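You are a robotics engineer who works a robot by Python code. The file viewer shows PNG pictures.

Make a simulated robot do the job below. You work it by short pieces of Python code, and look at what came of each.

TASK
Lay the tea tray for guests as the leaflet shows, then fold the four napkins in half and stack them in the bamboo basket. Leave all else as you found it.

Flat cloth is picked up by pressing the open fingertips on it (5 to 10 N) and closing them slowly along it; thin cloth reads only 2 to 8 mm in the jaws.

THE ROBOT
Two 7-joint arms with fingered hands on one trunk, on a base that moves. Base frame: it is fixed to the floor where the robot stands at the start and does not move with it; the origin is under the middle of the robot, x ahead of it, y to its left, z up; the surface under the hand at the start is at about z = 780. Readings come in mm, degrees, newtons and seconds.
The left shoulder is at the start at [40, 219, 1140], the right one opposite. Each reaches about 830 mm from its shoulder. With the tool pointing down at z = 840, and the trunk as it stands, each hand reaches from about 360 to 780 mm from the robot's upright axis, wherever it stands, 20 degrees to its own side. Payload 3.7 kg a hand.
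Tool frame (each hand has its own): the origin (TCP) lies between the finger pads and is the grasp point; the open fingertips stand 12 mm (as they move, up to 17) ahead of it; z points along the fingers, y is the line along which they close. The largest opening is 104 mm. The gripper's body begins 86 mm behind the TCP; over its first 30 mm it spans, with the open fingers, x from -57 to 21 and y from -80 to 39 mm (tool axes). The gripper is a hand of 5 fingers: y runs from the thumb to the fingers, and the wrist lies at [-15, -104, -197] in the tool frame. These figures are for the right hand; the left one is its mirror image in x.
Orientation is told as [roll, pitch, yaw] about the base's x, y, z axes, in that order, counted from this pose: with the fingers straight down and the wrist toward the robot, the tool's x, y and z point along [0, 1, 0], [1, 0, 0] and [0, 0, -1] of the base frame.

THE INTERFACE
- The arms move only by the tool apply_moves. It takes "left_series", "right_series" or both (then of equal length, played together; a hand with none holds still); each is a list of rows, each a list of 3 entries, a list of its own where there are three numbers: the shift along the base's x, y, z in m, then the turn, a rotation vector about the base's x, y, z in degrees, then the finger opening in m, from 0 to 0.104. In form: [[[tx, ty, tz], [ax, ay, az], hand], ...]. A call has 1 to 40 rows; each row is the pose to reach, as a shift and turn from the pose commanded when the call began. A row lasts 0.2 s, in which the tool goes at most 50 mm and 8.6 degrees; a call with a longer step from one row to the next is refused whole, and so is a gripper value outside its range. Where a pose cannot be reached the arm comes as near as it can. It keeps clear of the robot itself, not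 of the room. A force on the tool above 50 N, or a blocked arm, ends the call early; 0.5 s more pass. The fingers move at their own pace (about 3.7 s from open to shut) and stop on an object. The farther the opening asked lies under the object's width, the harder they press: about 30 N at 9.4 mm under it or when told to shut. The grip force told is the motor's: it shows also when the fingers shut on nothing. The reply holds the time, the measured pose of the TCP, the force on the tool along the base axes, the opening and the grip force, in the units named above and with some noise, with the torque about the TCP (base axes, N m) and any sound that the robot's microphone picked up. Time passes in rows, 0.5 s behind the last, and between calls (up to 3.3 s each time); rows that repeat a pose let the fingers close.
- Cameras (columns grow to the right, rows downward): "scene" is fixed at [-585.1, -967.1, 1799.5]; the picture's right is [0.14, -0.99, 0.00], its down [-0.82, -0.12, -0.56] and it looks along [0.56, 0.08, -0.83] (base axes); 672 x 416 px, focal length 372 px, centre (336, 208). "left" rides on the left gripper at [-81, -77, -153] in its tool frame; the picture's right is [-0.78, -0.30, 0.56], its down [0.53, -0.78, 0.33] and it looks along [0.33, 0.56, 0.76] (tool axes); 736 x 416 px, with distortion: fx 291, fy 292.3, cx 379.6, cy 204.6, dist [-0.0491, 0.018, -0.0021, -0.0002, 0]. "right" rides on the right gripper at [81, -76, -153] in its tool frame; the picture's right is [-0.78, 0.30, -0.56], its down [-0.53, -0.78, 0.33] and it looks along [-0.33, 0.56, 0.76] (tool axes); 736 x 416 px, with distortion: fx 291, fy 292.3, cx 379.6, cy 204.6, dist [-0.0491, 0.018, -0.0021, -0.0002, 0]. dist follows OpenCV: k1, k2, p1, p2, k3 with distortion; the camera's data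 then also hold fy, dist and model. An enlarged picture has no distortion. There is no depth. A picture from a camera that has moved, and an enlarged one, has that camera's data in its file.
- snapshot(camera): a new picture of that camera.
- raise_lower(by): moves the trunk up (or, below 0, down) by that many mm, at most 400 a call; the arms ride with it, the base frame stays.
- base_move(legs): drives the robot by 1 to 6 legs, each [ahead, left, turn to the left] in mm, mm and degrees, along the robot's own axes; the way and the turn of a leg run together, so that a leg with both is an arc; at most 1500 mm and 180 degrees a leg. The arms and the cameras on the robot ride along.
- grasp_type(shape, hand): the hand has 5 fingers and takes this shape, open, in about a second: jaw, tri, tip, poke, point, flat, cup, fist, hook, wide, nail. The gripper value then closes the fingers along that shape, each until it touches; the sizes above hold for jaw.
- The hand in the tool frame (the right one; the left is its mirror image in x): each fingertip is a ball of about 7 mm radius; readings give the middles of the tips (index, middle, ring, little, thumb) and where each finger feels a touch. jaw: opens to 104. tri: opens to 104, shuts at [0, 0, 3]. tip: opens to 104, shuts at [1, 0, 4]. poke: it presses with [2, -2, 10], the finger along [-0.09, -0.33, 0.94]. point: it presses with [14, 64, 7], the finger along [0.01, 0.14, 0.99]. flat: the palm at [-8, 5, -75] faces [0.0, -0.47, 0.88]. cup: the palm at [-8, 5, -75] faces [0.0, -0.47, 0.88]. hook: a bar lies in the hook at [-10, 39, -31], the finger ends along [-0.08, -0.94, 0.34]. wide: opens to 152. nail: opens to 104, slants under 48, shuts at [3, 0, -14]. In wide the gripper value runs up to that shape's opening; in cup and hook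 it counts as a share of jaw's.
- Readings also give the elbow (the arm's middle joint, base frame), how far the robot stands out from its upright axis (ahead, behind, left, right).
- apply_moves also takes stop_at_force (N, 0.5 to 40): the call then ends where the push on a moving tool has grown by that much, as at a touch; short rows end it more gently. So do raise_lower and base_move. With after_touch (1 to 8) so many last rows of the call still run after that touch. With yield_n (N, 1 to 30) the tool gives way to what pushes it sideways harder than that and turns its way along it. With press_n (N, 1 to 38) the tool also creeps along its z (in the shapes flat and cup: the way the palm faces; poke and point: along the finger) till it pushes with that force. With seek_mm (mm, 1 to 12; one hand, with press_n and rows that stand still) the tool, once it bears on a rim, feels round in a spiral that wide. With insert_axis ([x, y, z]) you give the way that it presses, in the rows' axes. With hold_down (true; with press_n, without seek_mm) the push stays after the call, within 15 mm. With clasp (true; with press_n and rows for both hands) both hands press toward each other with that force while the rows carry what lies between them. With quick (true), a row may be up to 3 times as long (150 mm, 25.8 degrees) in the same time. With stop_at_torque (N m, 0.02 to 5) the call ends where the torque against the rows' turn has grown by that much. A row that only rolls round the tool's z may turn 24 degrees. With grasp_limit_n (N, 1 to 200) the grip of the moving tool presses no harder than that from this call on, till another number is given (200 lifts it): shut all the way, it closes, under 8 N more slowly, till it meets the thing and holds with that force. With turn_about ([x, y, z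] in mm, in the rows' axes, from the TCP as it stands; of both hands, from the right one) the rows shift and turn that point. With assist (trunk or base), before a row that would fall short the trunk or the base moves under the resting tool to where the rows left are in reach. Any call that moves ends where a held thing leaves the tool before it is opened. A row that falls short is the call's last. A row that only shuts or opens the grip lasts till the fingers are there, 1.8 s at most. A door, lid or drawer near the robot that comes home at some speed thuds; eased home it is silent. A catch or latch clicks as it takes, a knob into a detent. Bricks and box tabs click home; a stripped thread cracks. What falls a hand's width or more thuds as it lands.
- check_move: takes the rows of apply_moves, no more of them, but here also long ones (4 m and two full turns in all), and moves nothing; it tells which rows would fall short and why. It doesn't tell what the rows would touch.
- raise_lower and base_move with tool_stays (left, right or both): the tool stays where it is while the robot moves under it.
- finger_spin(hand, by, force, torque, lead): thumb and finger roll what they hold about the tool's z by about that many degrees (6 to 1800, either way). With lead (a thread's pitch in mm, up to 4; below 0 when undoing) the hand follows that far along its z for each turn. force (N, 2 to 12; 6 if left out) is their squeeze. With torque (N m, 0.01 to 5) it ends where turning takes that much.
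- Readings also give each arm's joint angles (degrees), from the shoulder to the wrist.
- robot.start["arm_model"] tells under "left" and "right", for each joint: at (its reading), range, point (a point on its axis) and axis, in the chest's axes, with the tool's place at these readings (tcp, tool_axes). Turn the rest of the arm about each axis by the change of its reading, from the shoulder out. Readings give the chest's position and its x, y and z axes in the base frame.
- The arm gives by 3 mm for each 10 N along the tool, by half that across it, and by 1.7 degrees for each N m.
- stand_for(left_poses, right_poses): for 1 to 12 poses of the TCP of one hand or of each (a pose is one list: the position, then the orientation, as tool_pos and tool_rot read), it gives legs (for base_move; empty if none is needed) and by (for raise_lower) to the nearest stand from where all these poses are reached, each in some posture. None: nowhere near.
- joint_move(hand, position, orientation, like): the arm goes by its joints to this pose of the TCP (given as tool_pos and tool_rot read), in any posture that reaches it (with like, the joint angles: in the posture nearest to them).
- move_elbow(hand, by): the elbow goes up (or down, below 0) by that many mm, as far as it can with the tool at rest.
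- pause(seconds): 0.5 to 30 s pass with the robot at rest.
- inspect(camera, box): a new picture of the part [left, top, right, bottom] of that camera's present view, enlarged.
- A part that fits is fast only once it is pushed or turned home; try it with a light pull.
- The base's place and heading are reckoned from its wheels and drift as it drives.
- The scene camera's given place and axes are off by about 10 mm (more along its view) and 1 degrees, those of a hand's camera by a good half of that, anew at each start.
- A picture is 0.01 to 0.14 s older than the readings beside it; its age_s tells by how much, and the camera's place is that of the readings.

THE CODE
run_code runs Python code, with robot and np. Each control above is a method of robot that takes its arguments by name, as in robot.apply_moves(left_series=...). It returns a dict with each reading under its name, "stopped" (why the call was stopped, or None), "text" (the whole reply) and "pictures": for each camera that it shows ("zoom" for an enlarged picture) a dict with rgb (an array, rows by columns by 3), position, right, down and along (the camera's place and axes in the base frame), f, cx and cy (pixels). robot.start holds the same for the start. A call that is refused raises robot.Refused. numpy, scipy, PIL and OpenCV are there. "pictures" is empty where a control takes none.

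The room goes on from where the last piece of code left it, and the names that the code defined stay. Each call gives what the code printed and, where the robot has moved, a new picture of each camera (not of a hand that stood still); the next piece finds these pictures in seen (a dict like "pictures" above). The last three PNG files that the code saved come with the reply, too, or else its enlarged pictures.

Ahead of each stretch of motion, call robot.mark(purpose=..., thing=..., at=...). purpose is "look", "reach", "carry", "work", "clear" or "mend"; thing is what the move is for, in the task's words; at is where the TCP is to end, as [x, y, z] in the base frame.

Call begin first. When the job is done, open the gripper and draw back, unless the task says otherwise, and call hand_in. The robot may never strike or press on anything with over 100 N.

Request:
begin()

```text
The code runs in /workdir/runs/start0.
time_s: 0.0
left_tool_pos: [420.8, -52.5, 894.7]
left_tool_rot: [0.0, 0.2, -0.2]
left_force: [0.0, 0.0, 0.0]
left_torque: [0.0, 0.0, 0.0]
left_grip_width: 103.6
left_grip_force: 0.2
left_shape: jaw
left_fingertips: [[-5.8, 57.8, 3.4], [11.6, 59.2, 3.4], [28.1, 60.2, 0.7], [43.5, 57.4, -19.1], [-0.2, -59.7, 3.0]]
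left_joint angles: [40.7, -3.1, -53.4, 111.2, 1.6, -115.9, 54.1]
left_elbow: [254.9, 186.1, 909.2]
right_tool_pos: [187.3, -672.4, 917.0]
right_tool_rot: [-0.2, 0.1, -0.4]
right_force: [0.0, 0.0, 0.0]
right_torque: [0.0, 0.0, 0.0]
right_grip_width: 103.6
right_grip_force: 0.1
right_shape: jaw
right_fingertips: [[5.2, 57.9, 3.3], [-11.5, 59.3, 4.0], [-27.7, 59.0, -0.2], [-43.3, 56.9, -18.9], [-0.6, -58.9, 2.4]]
right_joint angles: [31.3, 126.7, -85.4, 88.2, 3.0, 37.9, 90.5]
right_elbow: [-49.1, -484.9, 1289.2]
trunk travel left (down, up): [-377.0, 94.0]
robot x, y, heading: [-2.8, 2.1, 0.1]
stands out: [500.0, 360.0, 280.0, 730.0]
chest position: [-0.0, -3.2, 1139.6]
chest axes: [[1.0, 0.0, -0.0001], [0.0, 1.0, 0.0029], [0.0001, -0.0029, 1.0]]
at 0 s; pictures: scene, right, left
```

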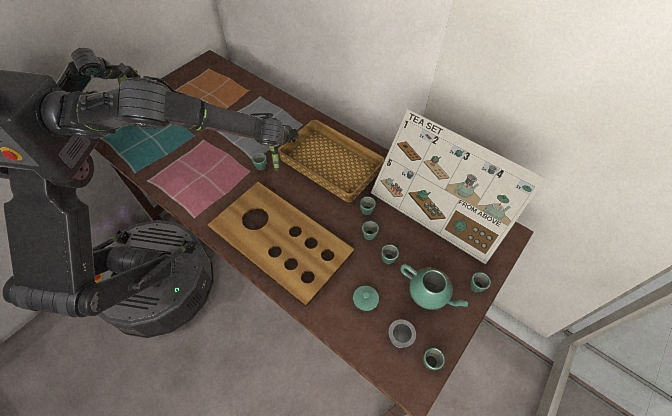

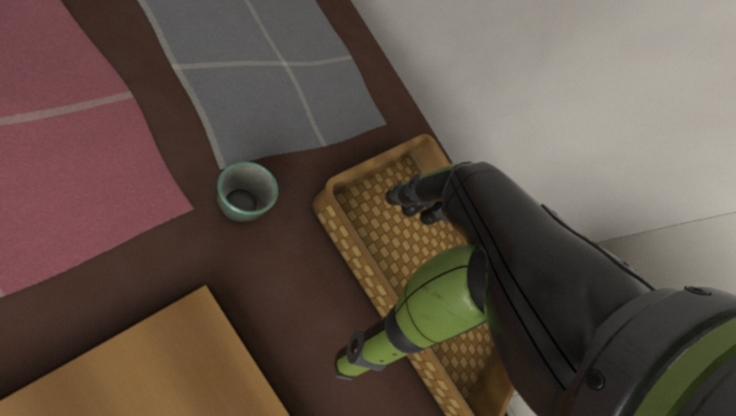

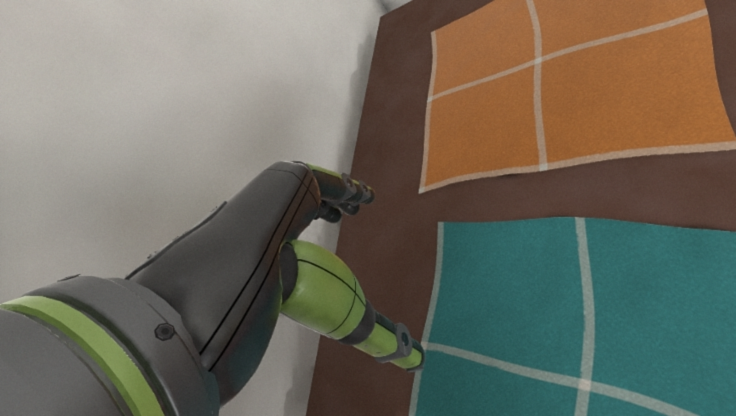

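```python
import numpy as np, json
from PIL import Image
print({k:v for k,v in robot.start.items() if k not in ('pictures','text','arm_model')})
print(robot.start['arm_model'])
for k,p in robot.start['pictures'].items():
    print(k,{a:(b if a!='rgb' else b.shape) for a,b in p.items()})
r=robot.inspect(camera='scene',box=[365,100,555,270])
print(r['text'])
Image.fromarray(r['pictures']['zoom']['rgb']).save('leaf.png')
print({a:(b if a!='rgb' else b.shape) for a,b in r['pictures']['zoom'].items()})
```

```text
{'stopped': None, 'time_s': 0.0, 'left_tool_pos': [420.8, -52.5, 894.7], 'left_tool_rot': [0.0, 0.2, -0.2], 'left_force': [0.0, 0.0, 0.0], 'left_torque': [0.0, 0.0, 0.0], 'left_grip_width': 103.6, 'left_grip_force': 0.2, 'left_shape': 'jaw', 'left_fingertips': [[-5.8, 57.8, 3.4], [11.6, 59.2, 3.4], [28.1, 60.2, 0.7], [43.5, 57.4, -19.1], [-0.2, -59.7, 3.0]], 'left_joint angles': [40.7, -3.1, -53.4, 111.2, 1.6, -115.9, 54.1], 'left_elbow': [254.9, 186.1, 909.2], 'right_tool_pos': [187.3, -672.4, 917.0], 'right_tool_rot': [-0.2, 0.1, -0.4], 'right_force': [0.0, 0.0, 0.0], 'right_torque': [0.0, 0.0, 0.0], 'right_grip_width': 103.6, 'right_grip_force': 0.1, 'right_shape': 'jaw', 'right_fingertips': [[5.2, 57.9, 3.3], [-11.5, 59.3, 4.0], [-27.7, 59.0, -0.2], [-43.3, 56.9, -18.9], [-0.6, -58.9, 2.4]], 'right_joint angles': [31.3, 126.7, -85.4, 88.2, 3.0, 37.9, 90.5], 'right_elbow': [-49.1, -484.9, 1289.2], 'trunk travel left (down, up)': [-377.0, 94.0], 'robot x, y, heading': [-2.8, 2.1, 0.1], 'stands out': [500.0, 360.0, 280.0, 730.0], 'chest position': [-0.0, -3.2, 1139.6], 'chest axes': [[1.0, 0.0, -0.0001], [0.0, 1.0, 0.0029], [0.0001, -0.0029, 1.0]]}
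{'left': {'at': [40.73, -3.14, -53.4, 111.2, 1.56, -115.87, 54.08], 'range': [[-66.0, 170.0], [-23.0, 147.0], [-147.0, 147.0], [2.0, 144.0], [-164.0, 164.0], [-115.0, 115.0], [-172.0, 172.0]], 'point': [[39.9, 153.9, 0.1], [39.9, 222.4, 0.0], [101.9, 217.0, -72.0], [255.0, 188.4, -231.5], [285.1, 113.5, -179.8], [316.7, -30.9, -46.5], [349.7, -31.3, -90.5]], 'axis': [[0.0, -1.0, 0.0029], [0.7577, 0.0019, 0.6526], [-0.6516, 0.0569, 0.7564], [-0.6296, -0.5967, -0.4975], [-0.1588, 0.7256, -0.6695], [-0.6501, -0.5872, -0.4822], [-0.5993, 0.0061, 0.8005]], 'slides': [False, False, False, False, False, False, False], 'tcp': [420.5, -47.3, -244.0], 'tool_axes': [[0.0032, 1.0, -0.0053], [1.0, -0.0032, -0.0031], [-0.0031, -0.0053, -1.0]]}, 'right': {'at': [31.34, 126.69, -85.43, 88.16, 2.99, 37.86, 90.49], 'range': [[-66.0, 170.0], [-23.0, 147.0], [-147.0, 147.0], [2.0, 144.0], [-164.0, 164.0], [-115.0, 115.0], [-172.0, 172.0]], 'point': [[39.9, -147.3, 1.0], [39.9, -215.8, 1.2], [10.3, -292.0, 50.0], [-49.0, -481.7, 151.0], [-11.2, -555.6, 103.3], [83.1, -679.7, -20.6], [116.1, -680.3, -64.6]], 'axis': [[0.0, -1.0, 0.0029], [-0.854, -0.0015, -0.5202], [-0.3108, -0.8004, 0.5126], [0.8181, 0.0493, 0.573], [0.4736, -0.6229, -0.6227], [0.8, 0.0085, 0.6], [0.6001, -0.0116, -0.7999]], 'slides': [False, False, False, False, False, False, False], 'tcp': [187.3, -667.2, -218.2], 'tool_axes': [[0.007, 0.9999, -0.0093], [1.0, -0.007, -0.0021], [-0.0022, -0.0092, -1.0]]}}
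scene {'position': array([-585.1, -967.1, 1799.5]), 'right': array([ 0.1416, -0.9899,  0.    ]), 'down': array([-0.8189, -0.1171, -0.5619]), 'along': array([ 0.5562,  0.0796, -0.8272]), 'f': 372.1, 'cx': 336.0, 'cy': 208.0, 'age_s': 0.112, 'rgb': (416, 672, 3)}
right {'position': array([ 111.9, -590.3, 1069.9]), 'right': array([ 0.2919, -0.7771,  0.5576]), 'down': array([-0.7812, -0.5299, -0.3298]), 'along': array([ 0.5517, -0.3393, -0.7619]), 'f': 291.0, 'cx': 379.6, 'cy': 204.6, 'fy': 292.3, 'dist': array([-0.0491,  0.018 , -0.0021, -0.0002,  0.    ]), 'model': 'radial', 'age_s': 0.11, 'rgb': (416, 736, 3)}
left {'position': array([ 344.5, -133.4, 1046.9]), 'right': array([-0.3002, -0.774 , -0.5576]), 'down': array([-0.7761,  0.538 , -0.3289]), 'along': array([ 0.5545,  0.3339, -0.7622]), 'f': 291.0, 'cx': 379.6, 'cy': 204.6, 'fy': 292.3, 'dist': array([-0.0491,  0.018 , -0.0021, -0.0002,  0.    ]), 'model': 'radial', 'age_s': 0.107, 'rgb': (416, 736, 3)}
2.45 times; it has an f, cx and cy of its own
{'position': array([-585.1, -967.1, 1799.5]), 'right': array([ 0.1416, -0.9899,  0.    ]), 'down': array([-0.8189, -0.1171, -0.5619]), 'along': array([ 0.5562,  0.0796, -0.8272]), 'f': 910.6, 'cx': 32.6, 'cy': 264.3, 'age_s': 0.112, 'rgb': (416, 672, 3)}
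at 0 s; pictures: leaf.png
```

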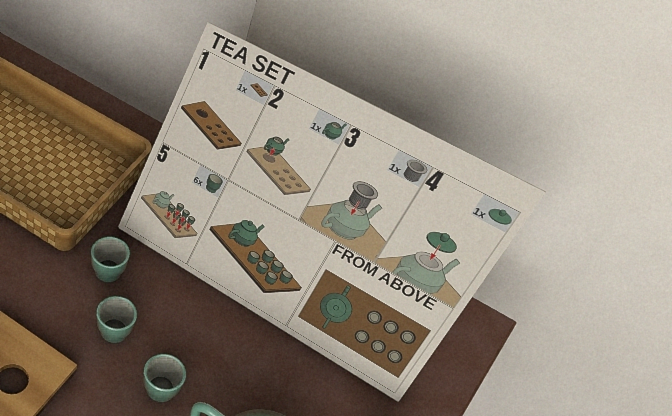

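```python
def zoom(cam,box,name=None,scale=1):
    r=robot.inspect(camera=cam,box=box)
    p=r['pictures']['zoom']
    if name:
        im=Image.fromarray(p['rgb'])
        if scale!=1: im=im.resize((int(im.width*scale),int(im.height*scale)),Image.LANCZOS)
        im.save(name)
    return p
a=zoom('scene',[430,195,520,265],'z1.png',2)
b=zoom('scene',[375,160,465,230],'z2.png',2)
c=zoom('scene',[410,130,530,215],'z3.png',2)
```

```text
at 0 s; pictures: z1.png, z2.png, z3.png
```

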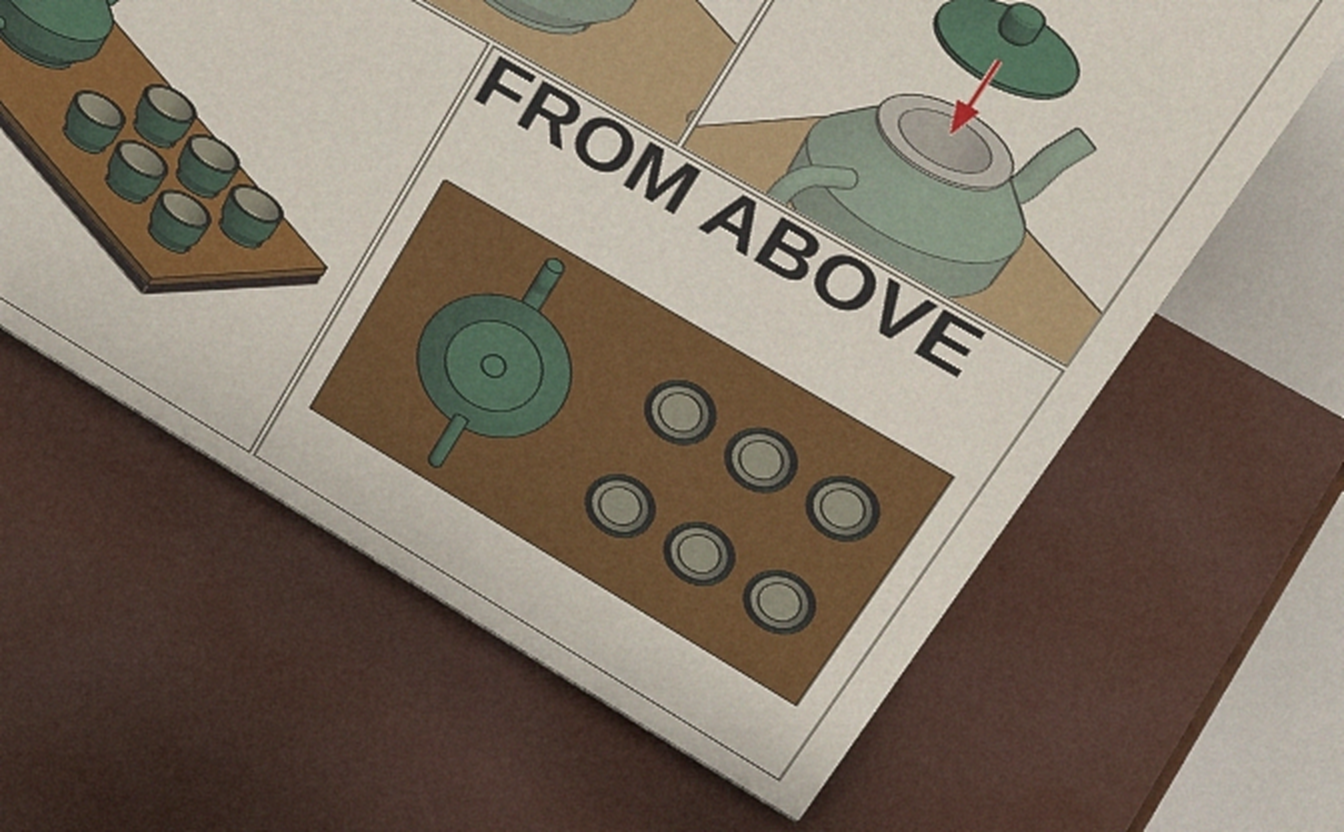

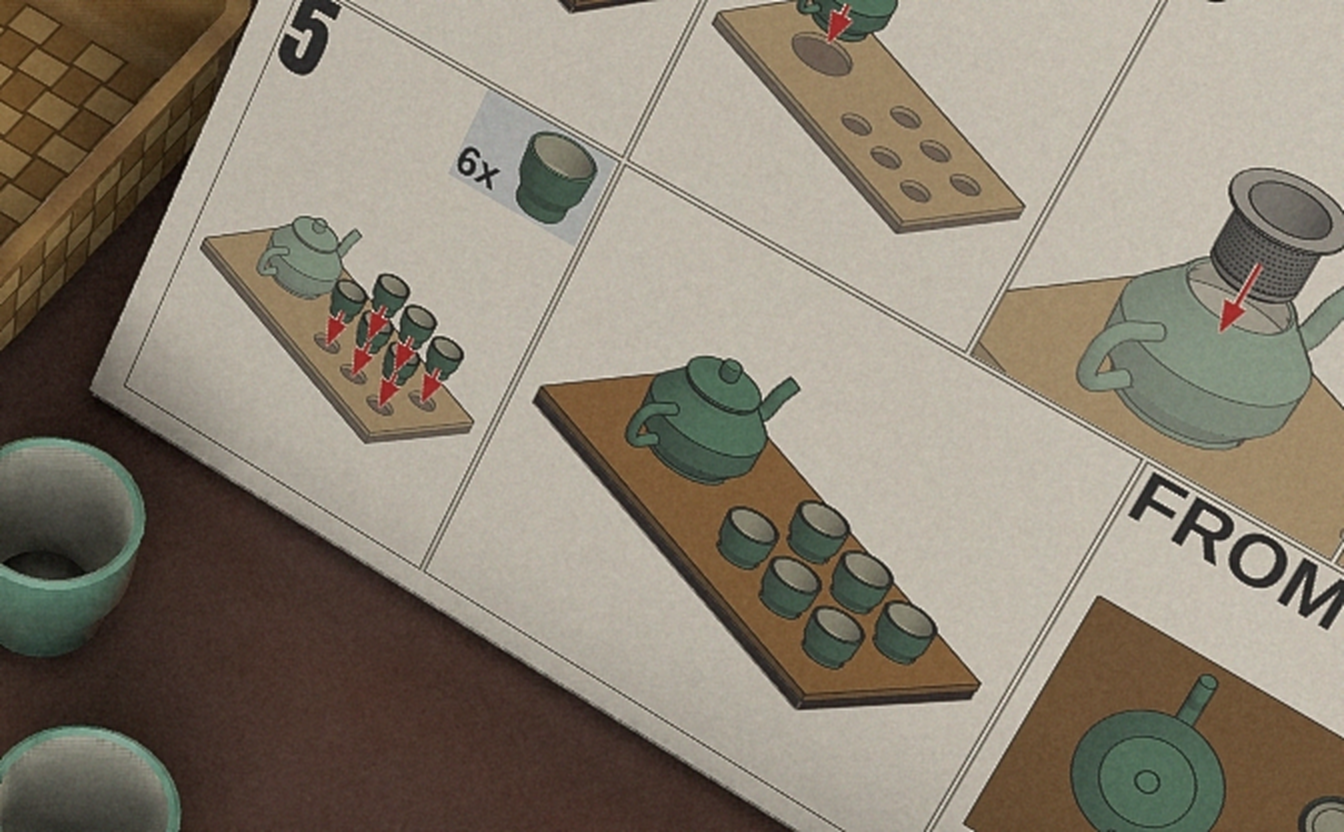

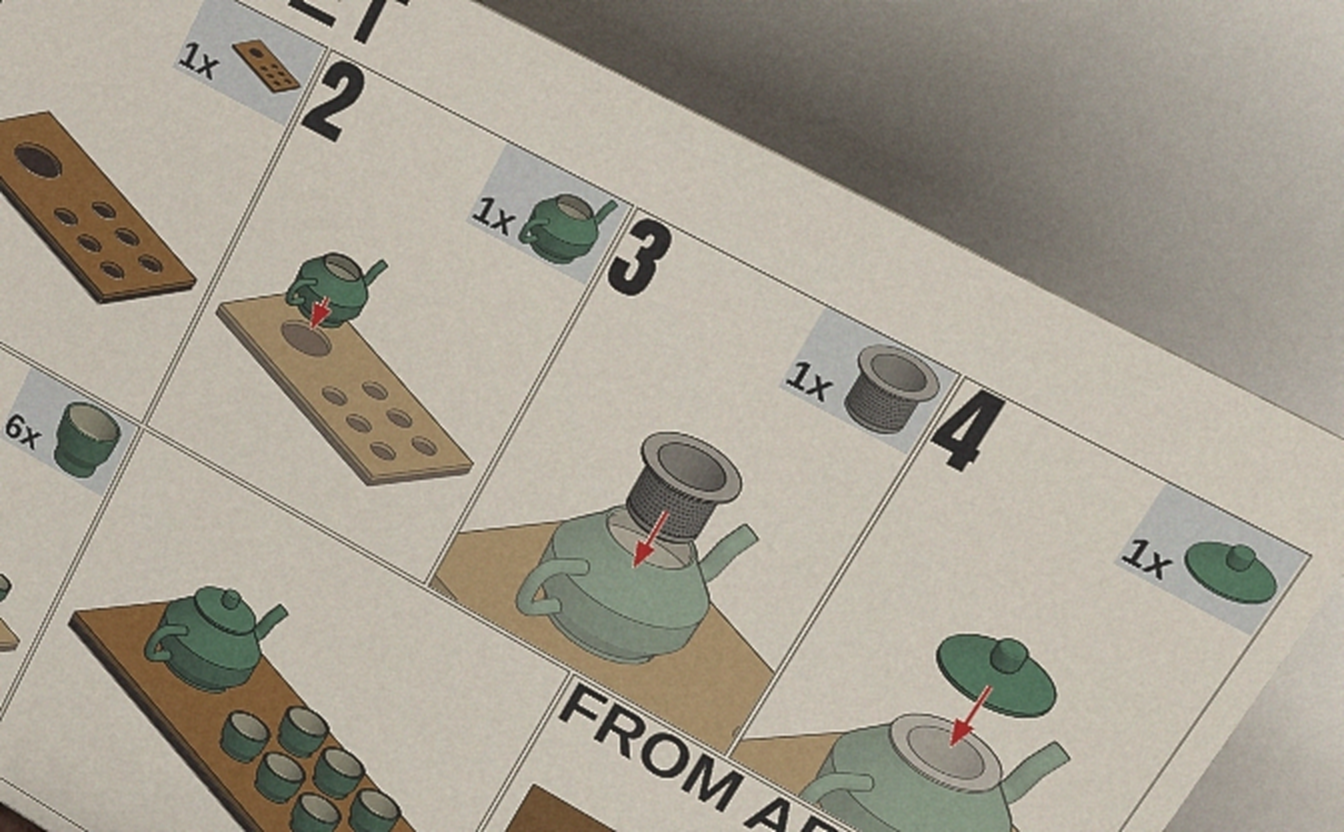

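```python
a=zoom('scene',[335,240,505,385],'z1.png',2)
b=zoom('scene',[200,170,365,310],'z2.png',2)
c=zoom('scene',[90,40,400,230],'z3.png',2)
```

```text
at 0 s; pictures: z1.png, z2.png, z3.png
```

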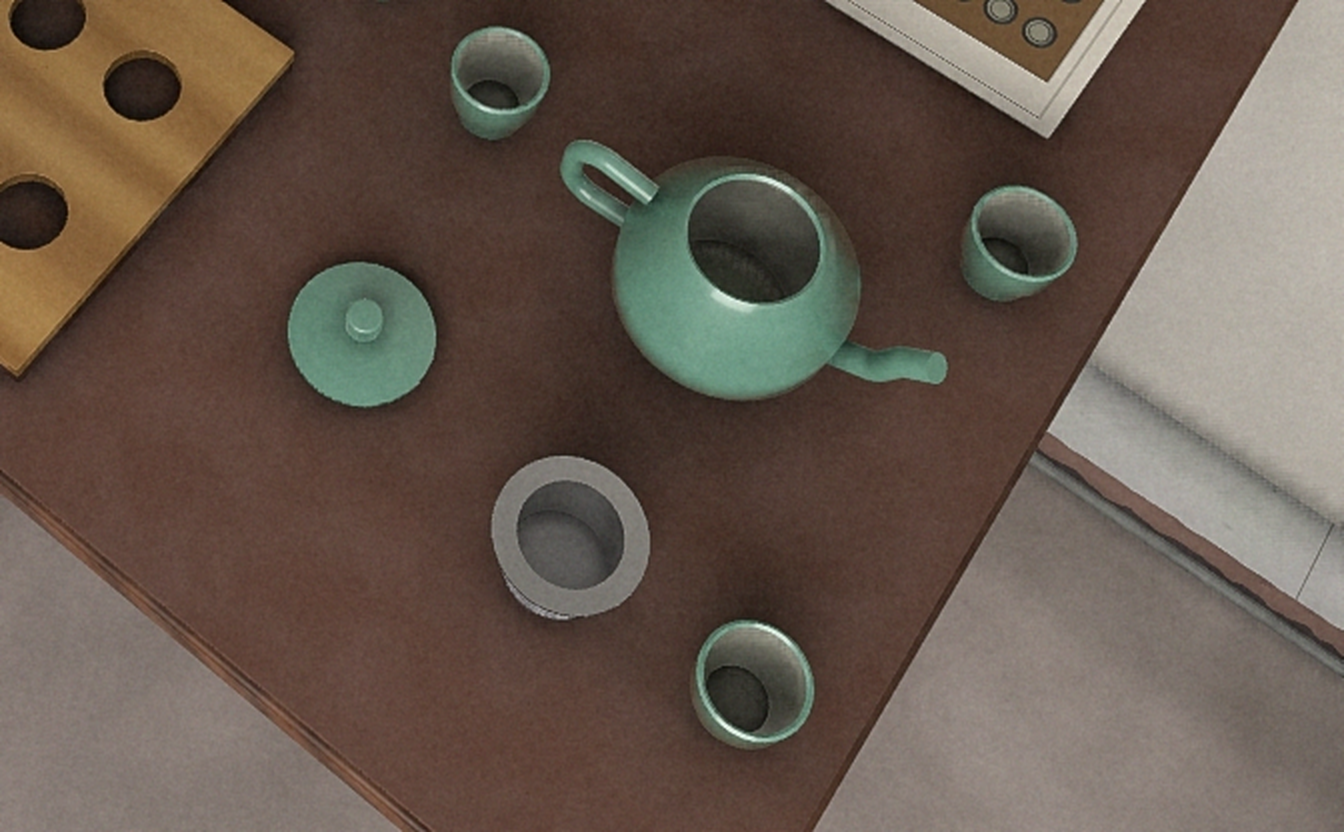

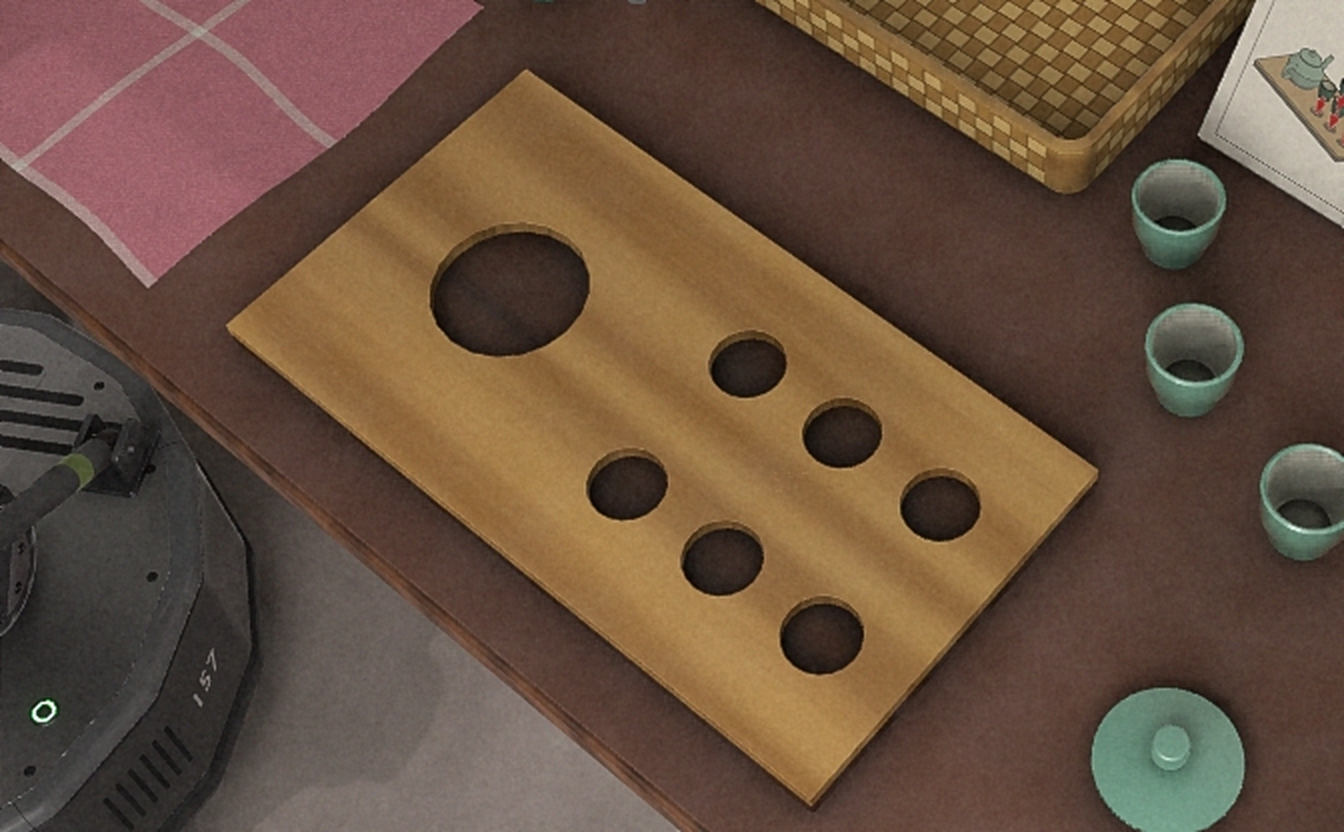

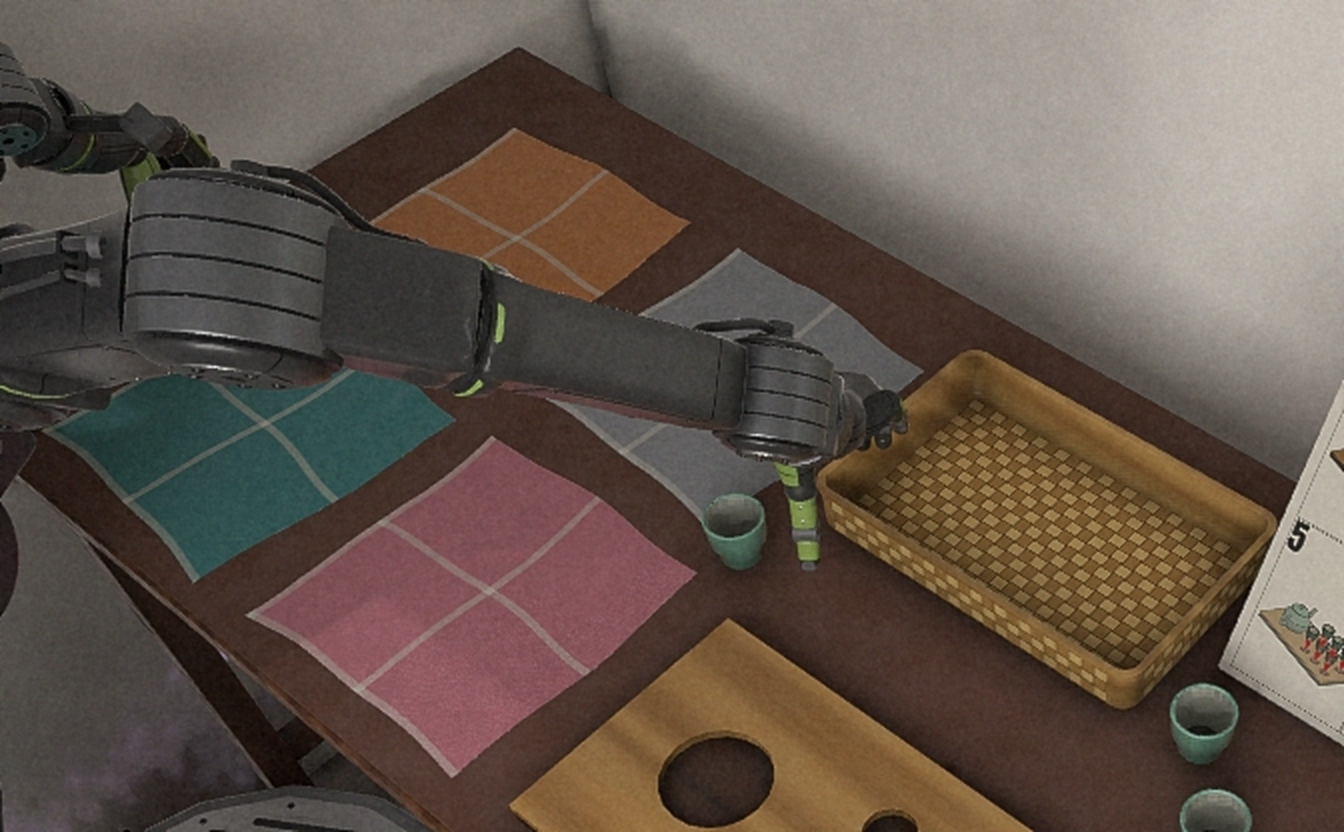

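```python
import cv2
from scipy.spatial.transform import Rotation as Rot
from PIL import ImageDraw
def camR(p): return np.array([p['right'],p['down'],p['along']],float)
def Kof(p): return np.array([[p['f'],0,p['cx']],[0,p.get('fy',p['f']),p['cy']],[0,0,1.]])
def ray(p,u,v):
    if 'dist' in p and p['dist'] is not None:
        q=cv2.undistortPoints(np.array([[[u,v]]],float),Kof(p),np.array(p['dist'],float))[0,0]
    else: q=np.array([(u-p['cx'])/p['f'],(v-p['cy'])/p.get('fy',p['f'])])
    d=camR(p).T@np.array([q[0],q[1],1.]); return np.array(p['position'],float),d/np.linalg.norm(d)
def onz(p,u,v,z):
    o,d=ray(p,u,v); return o+d*(z-o[2])/d[2]
def proj(p,P):
    P=np.atleast_2d(np.array(P,float)); c=(P-np.array(p['position']))@camR(p).T
    x=c[:,0]/c[:,2];y=c[:,1]/c[:,2]
    if 'dist' in p and p['dist'] is not None:
        k1,k2,p1,p2,k3=p['dist'];r2=x*x+y*y;s=1+k1*r2+k2*r2**2+k3*r2**3
        x,y=x*s+2*p1*x*y+p2*(r2+2*x*x),y*s+p1*(r2+2*y*y)+2*p2*x*y
    o=np.c_[x*p['f']+p['cx'],y*p.get('fy',p['f'])+p['cy']]
    o[c[:,2]<=0]=-1e4
    return o
def topview(p,x0,x1,y0,y1,z,s=1.0,name=None,grid=100):
    # image: up=+x, right=-y
    xs=np.arange(x1,x0,-1/s); ys=np.arange(y1,y0,-1/s)
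    X,Y=np.meshgrid(xs,ys,indexing='ij')
    uv=proj(p,np.c_[X.ravel(),Y.ravel(),np.full(X.size,z)]).reshape(X.shape+(2,)).astype(np.float32)
    im=cv2.remap(p['rgb'],uv[...,0],uv[...,1],cv2.INTER_CUBIC)
    I=Image.fromarray(im); d=ImageDraw.Draw(I)
    if grid:
        for x in range(int(np.ceil(x0/grid))*grid,int(x1),grid):
            r=(x1-x)*s; d.line([(0,r),(I.width,r)],fill=(255,255,0),width=1); d.text((2,r+1),str(x),fill=(255,255,255))
        for y in range(int(np.ceil(y0/grid))*grid,int(y1),grid):
            c=(y1-y)*s; d.line([(c,0),(c,I.height)],fill=(255,255,0),width=1); d.text((c+2,2),str(y),fill=(255,255,255))
    if name: I.save(name)
    return im
S0=robot.start['pictures']['scene']; R0=robot.start['pictures']['right']; L0=robot.start['pictures']['left']
topview(S0,-700,1000,-1500,300,780,0.7,'top.png');
topview(R0,-100,700,-1000,-200,780,1,'topR.png');
topview(L0,200,1000,-500,300,780,1,'topL.png');
```

```text
at 0 s; pictures: top.png, topR.png, topL.png
```

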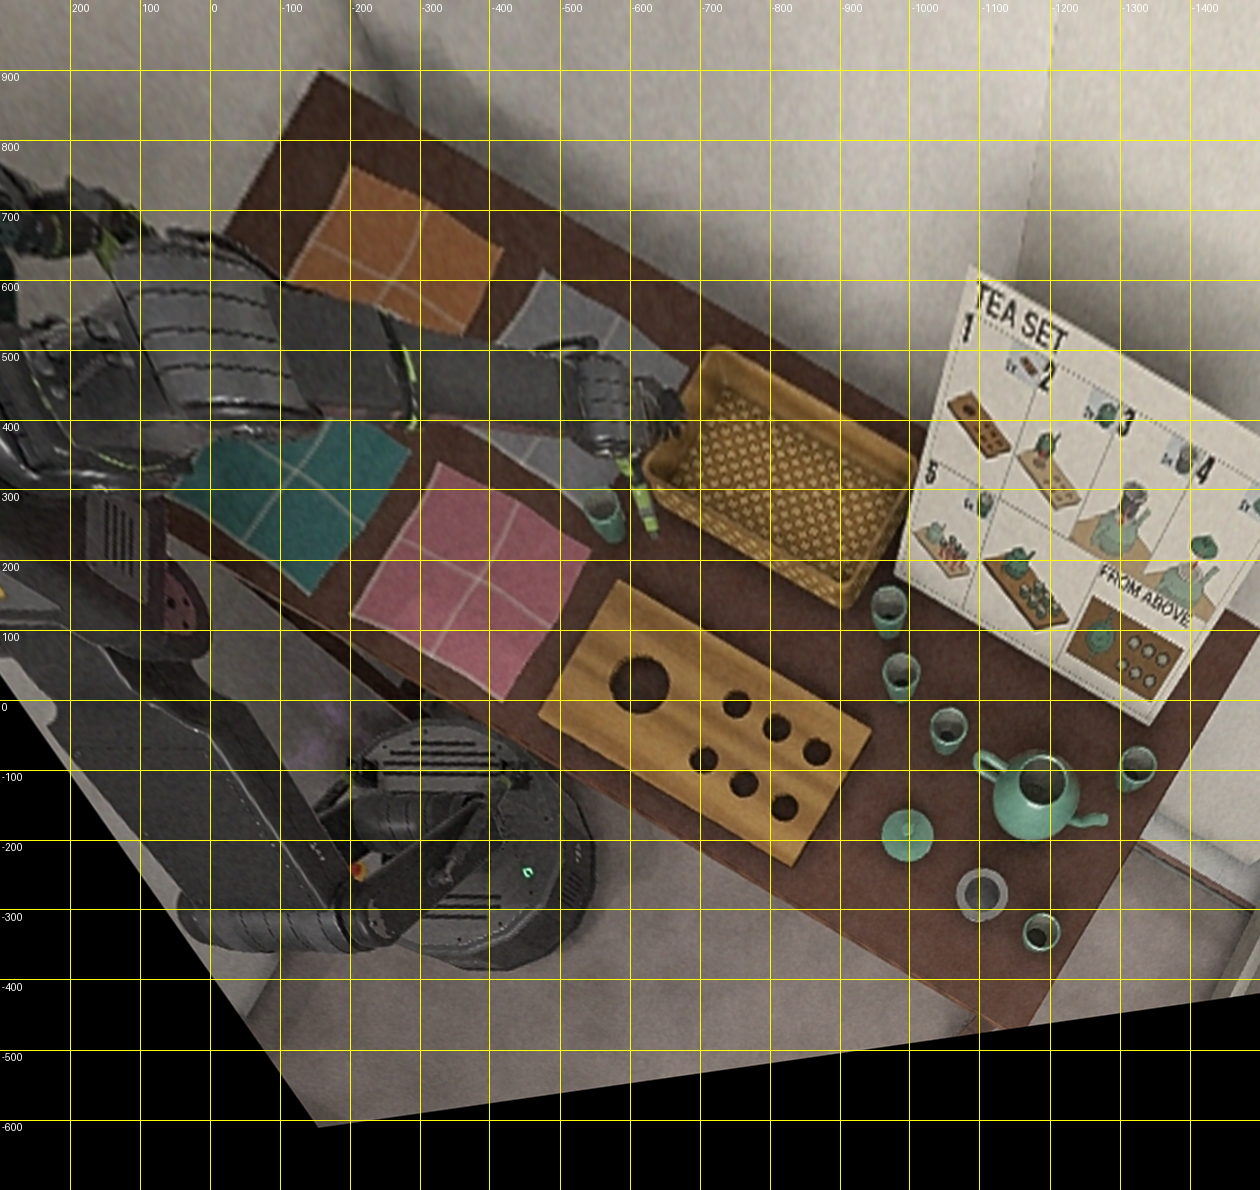

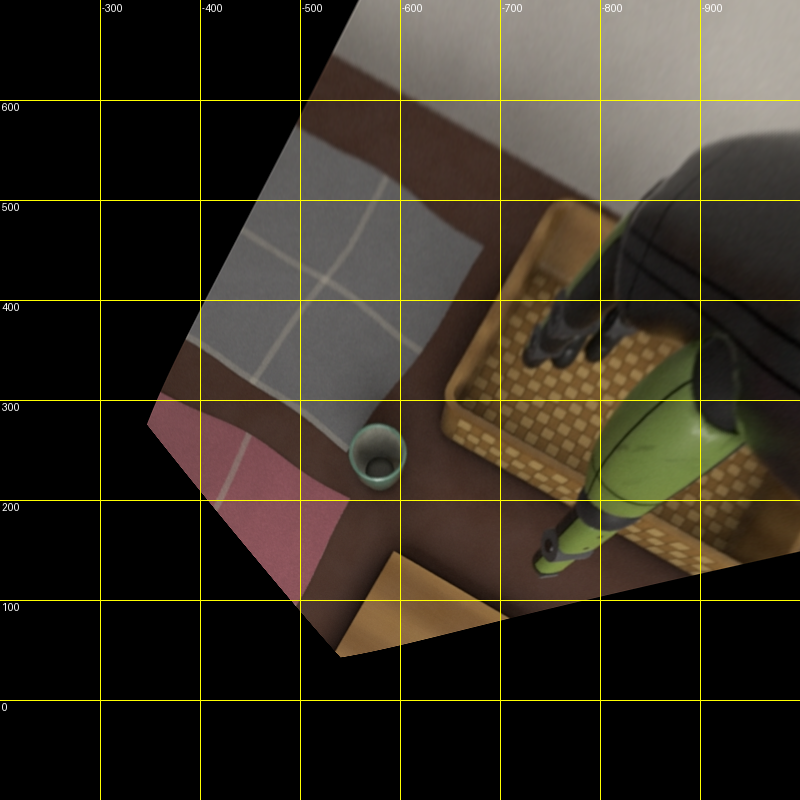

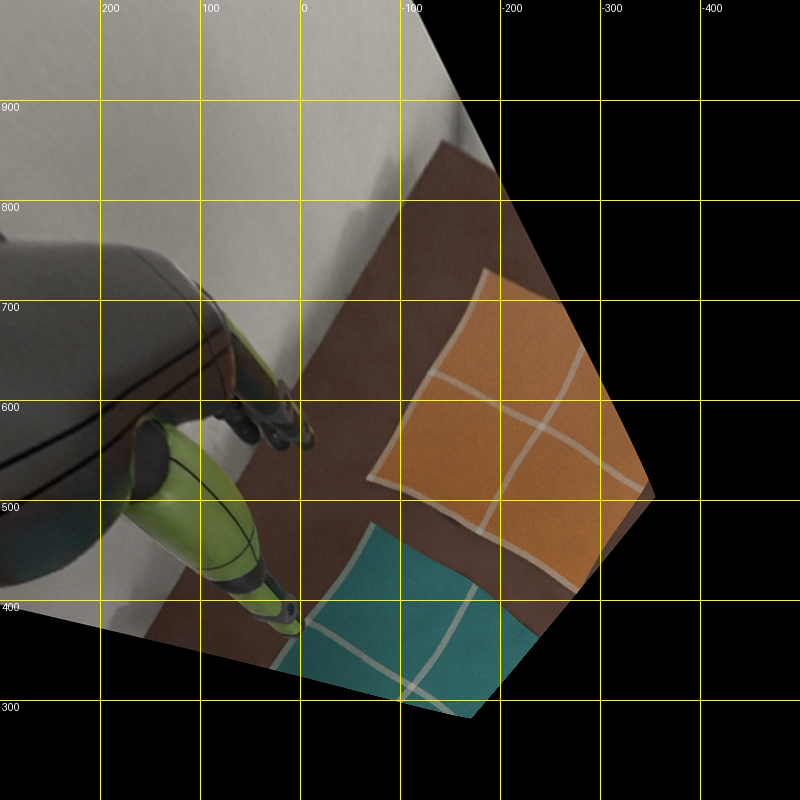

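```python
R_ref=np.array([[0,1,0],[1,0,0],[0,0,-1.]]).T
def rpy2R(rpy): return Rot.from_euler('xyz',rpy,degrees=True).as_matrix()@R_ref
def R2rpy(R): return Rot.from_matrix(R@R_ref.T).as_euler('xyz',degrees=True)
st=robot.start
def tips(st,h):
    R=rpy2R(st[h+'_tool_rot']); return np.array(st[h+'_tool_pos'])+np.array(st[h+'_fingertips'])@R.T
def overlay(p,pts,name,scale=2,rad=None,lines=None):
    im=Image.fromarray(p['rgb']).resize((int(p['rgb'].shape[1]*scale),int(p['rgb'].shape[0]*scale)),Image.LANCZOS); d=ImageDraw.Draw(im)
    if pts is not None and len(pts):
      for P in np.atleast_2d(pts):
        u,v=(proj(p,P)[0]+0.5)*scale-0.5
        r=3 if rad is None else rad*p['f']/((P-p['position'])@p['along'])*scale
        d.ellipse([u-r,v-r,u+r,v+r],outline=(255,0,0))
    for L in (lines or []):
        uv=(proj(p,L)+0.5)*scale-0.5
        d.line([tuple(q) for q in uv],fill=(255,0,255),width=1)
    im.save(name)
zr=zoom('right',[290,150,490,400]); overlay(zr,tips(st,'right'),'z1.png',2,7)
zl=zoom('left',[280,140,480,400]); overlay(zl,tips(st,'left'),'z2.png',2,7)
zs=zoom('scene',[235,120,335,185]); overlay(zs,tips(st,'right'),'z3.png',2,7)
print({a:b for a,b in zr.items() if a!='rgb'})
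```

```text
{'position': array([ 111.9, -590.3, 1069.9]), 'right': array([ 0.2919, -0.7771,  0.5576]), 'down': array([-0.7812, -0.5299, -0.3298]), 'along': array([ 0.5517, -0.3393, -0.7619]), 'f': 474.9, 'cx': 350.3, 'cy': 89.1, 'age_s': 0.11}
at 0 s; pictures: z1.png, z2.png, z3.png
```

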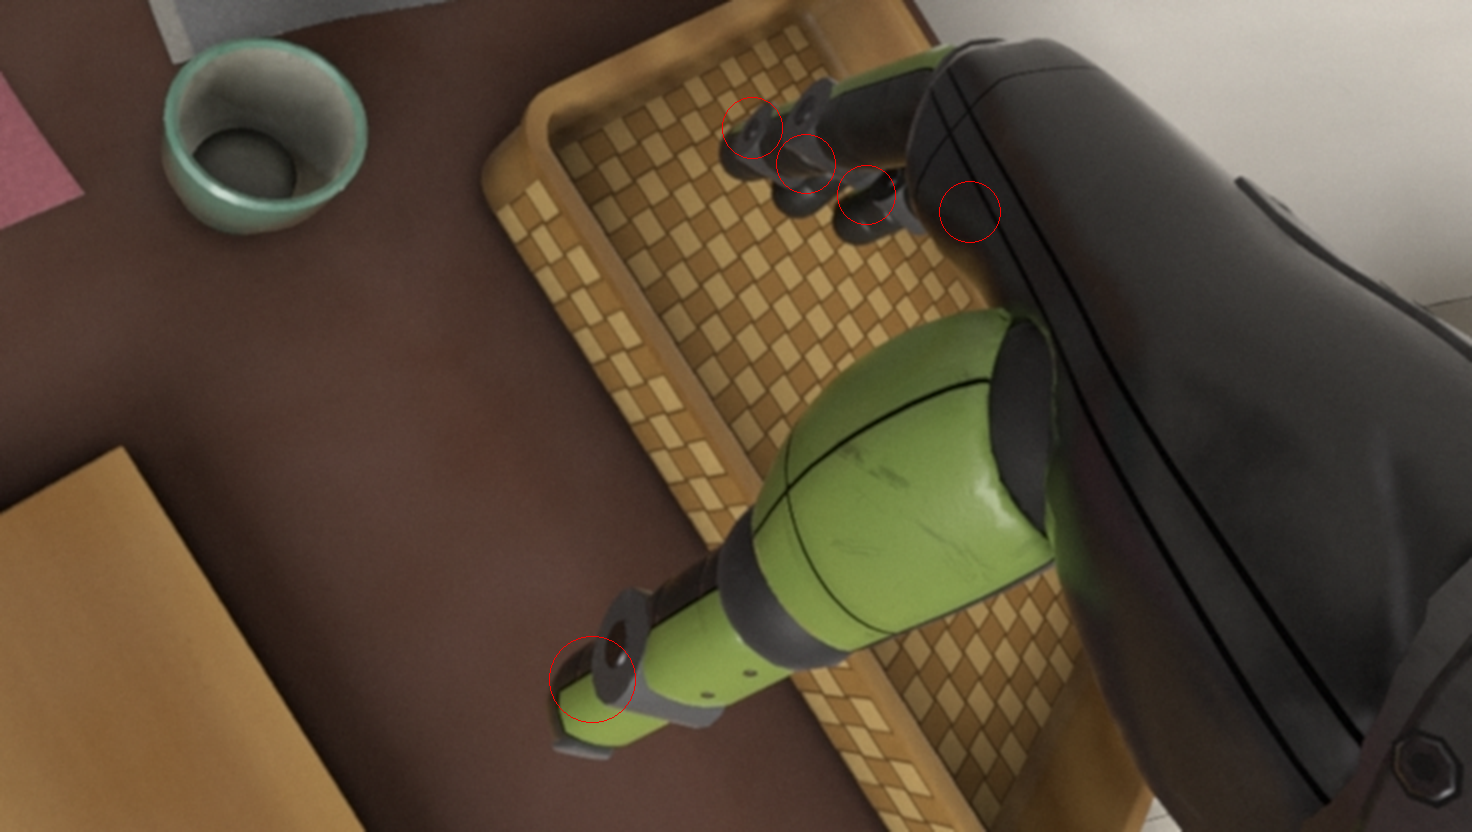

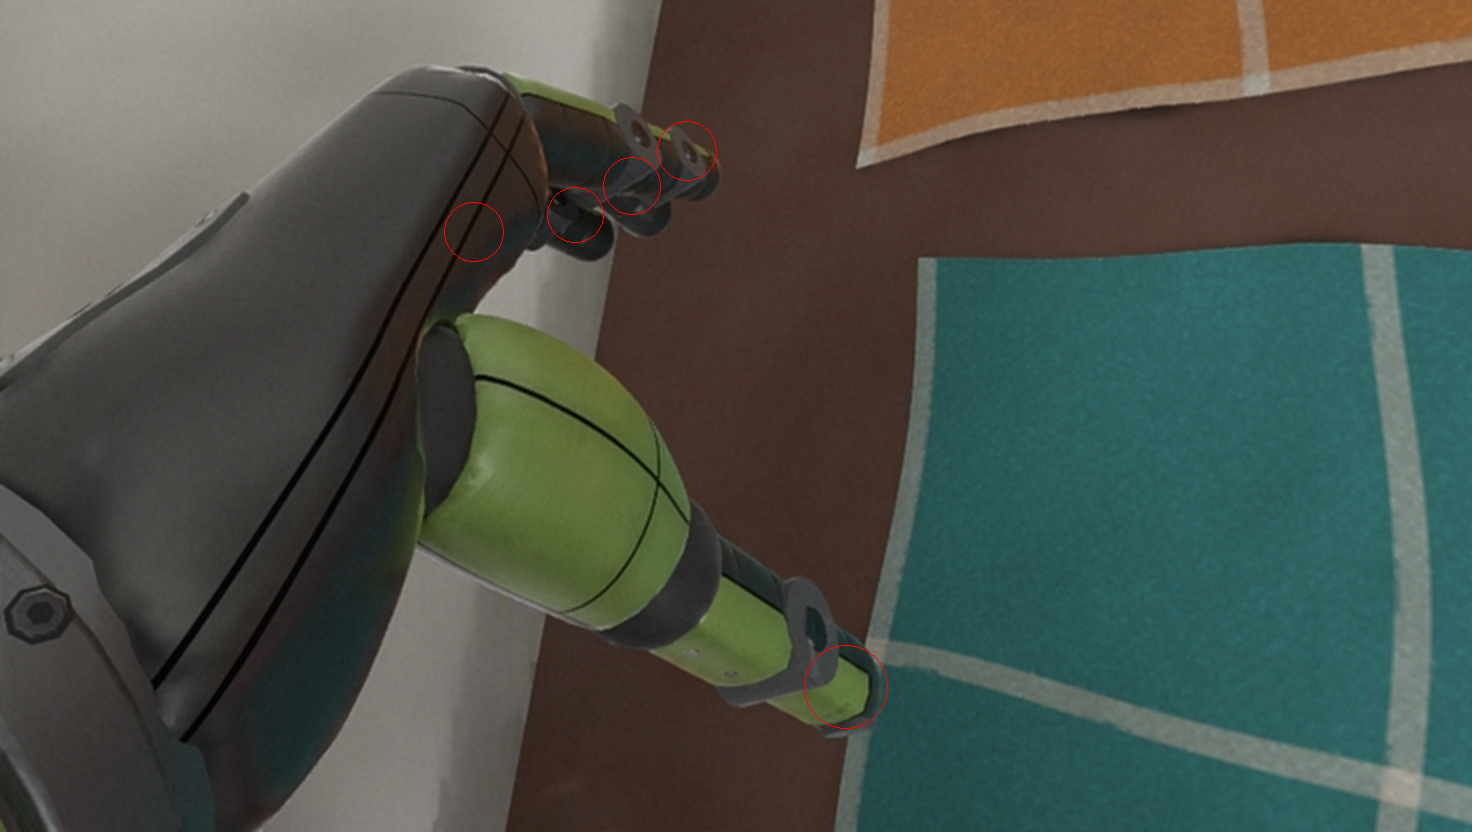

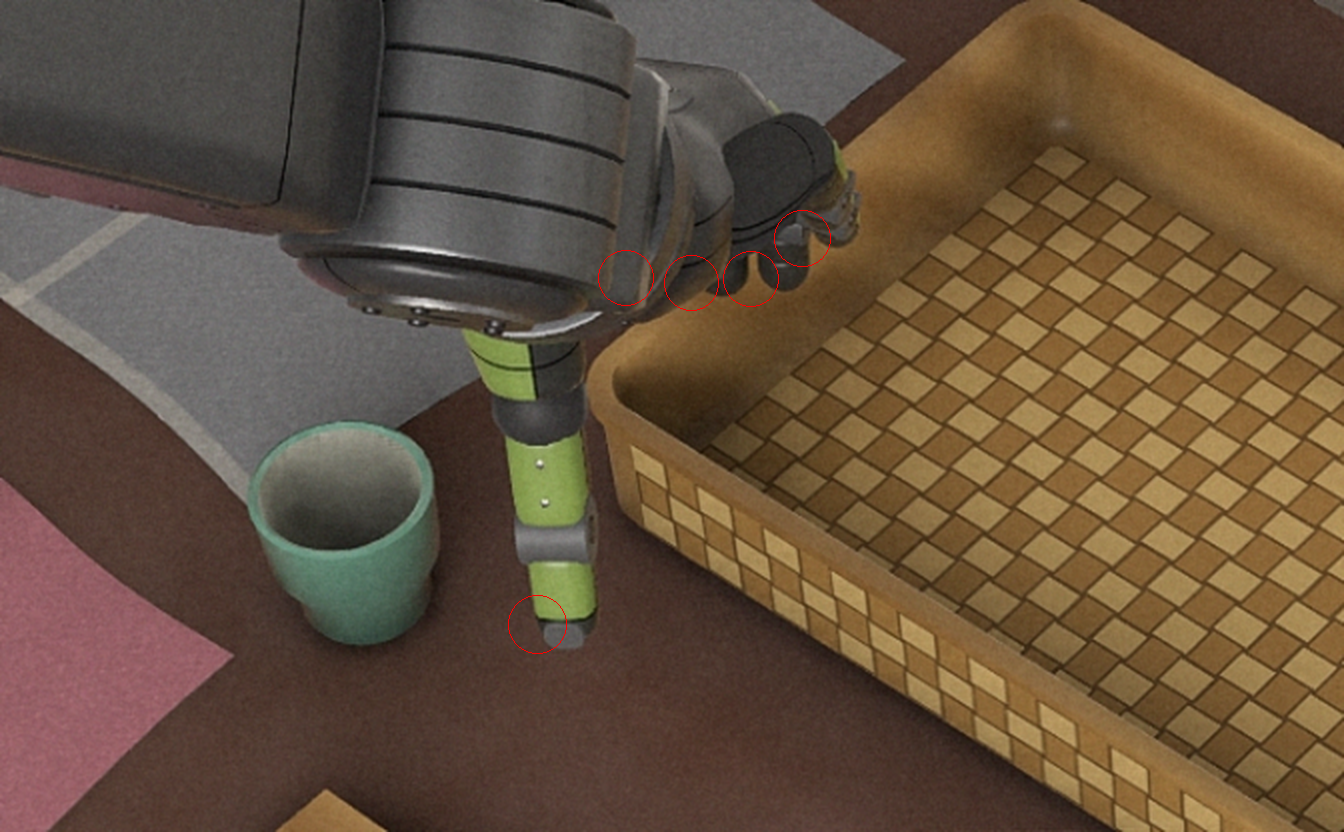

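```python
def tiles(cam,boxes): return [zoom(cam,b) for b in boxes]
def mosaic(ps,x0,x1,y0,y1,z,s=1.0,T=None):
    # rectified view from several pictures, later ones on top; T: 4x4 frame->base
    xs=x1-(np.arange(int((x1-x0)*s))+0.5)/s; ys=y1-(np.arange(int((y1-y0)*s))+0.5)/s
    X,Y=np.meshgrid(xs,ys,indexing='ij'); P=np.c_[X.ravel(),Y.ravel(),np.full(X.size,float(z))]
    if T is not None: P=P@T[:3,:3].T+T[:3,3]
    out=np.zeros(X.shape+(3,),np.uint8)
    for p in ps:
        uv=proj(p,P).reshape(X.shape+(2,)).astype(np.float32); H,W=p['rgb'].shape[:2]
        m=(uv[...,0]>=0)&(uv[...,0]<=W-1)&(uv[...,1]>=0)&(uv[...,1]<=H-1)
        if m.any(): out[m]=cv2.remap(p['rgb'],uv[...,0],uv[...,1],cv2.INTER_LINEAR)[m]
    return out
def gridsave(im,x0,x1,y0,y1,s,name,grid=50,pts=None,lines=None,col=(255,255,0)):
    I=Image.fromarray(im); d=ImageDraw.Draw(I,'RGBA')
    if grid:
      for x in range(int(np.ceil(x0/grid))*grid,int(x1)+1,grid):
        r=(x1-x)*s-0.5; d.line([(0,r),(I.width,r)],fill=col+(70,),width=1); d.text((2,r+1),str(x),fill=(255,255,255))
      for y in range(int(np.ceil(y0/grid))*grid,int(y1)+1,grid):
        c=(y1-y)*s-0.5; d.line([(c,0),(c,I.height)],fill=col+(70,),width=1); d.text((c+2,2),str(y),fill=(255,255,255))
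    for P in (pts if pts is not None else []):
        r=(x1-P[0])*s-0.5;c=(y1-P[1])*s-0.5; d.ellipse([c-3,r-3,c+3,r+3],outline=(255,0,0))
    for L in (lines or []):
        d.line([((y1-P[1])*s-0.5,(x1-P[0])*s-0.5) for P in L],fill=(255,0,255),width=1)
    I.save(name)
SBOX=[[x,y,x+134,y+83] for y in range(30,340,75) for x in range(70,500,120)]
ST0=tiles('scene',SBOX)
RT0=tiles('right',[[x,y,x+260,y+147] for y in (0,135,269) for x in (0,240)])
LT0=tiles('left',[[x,y,x+260,y+147] for y in (0,135,269) for x in (250,476)])
print(len(ST0),ST0[0]['f'],RT0[0]['f'])
a=mosaic([S0]+ST0,50,650,-950,-350,780,1.4); b=mosaic([R0]+RT0,50,650,-950,-350,780,1.4)
gridsave(a,50,650,-950,-350,1.4,'z1.png'); gridsave(b,50,650,-950,-350,1.4,'z2.png')
Image.fromarray(np.hstack([np.array(Image.open('z1.png')),np.array(Image.open('z2.png'))])).save('z1.png')
a=mosaic([S0]+ST0,280,920,-450,150,780,1.4); b=mosaic([L0]+LT0,280,920,-450,150,780,1.4)
gridsave(a,280,920,-450,150,1.4,'z3.png'); gridsave(b,280,920,-450,150,1.4,'z2.png')
Image.fromarray(np.hstack([np.array(Image.open('z3.png')),np.array(Image.open('z2.png'))])).save('z2.png')
import os; os.remove('z3.png')
```

```text
20 1865.0 793.8
at 0 s; pictures: z1.png, z2.png
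```

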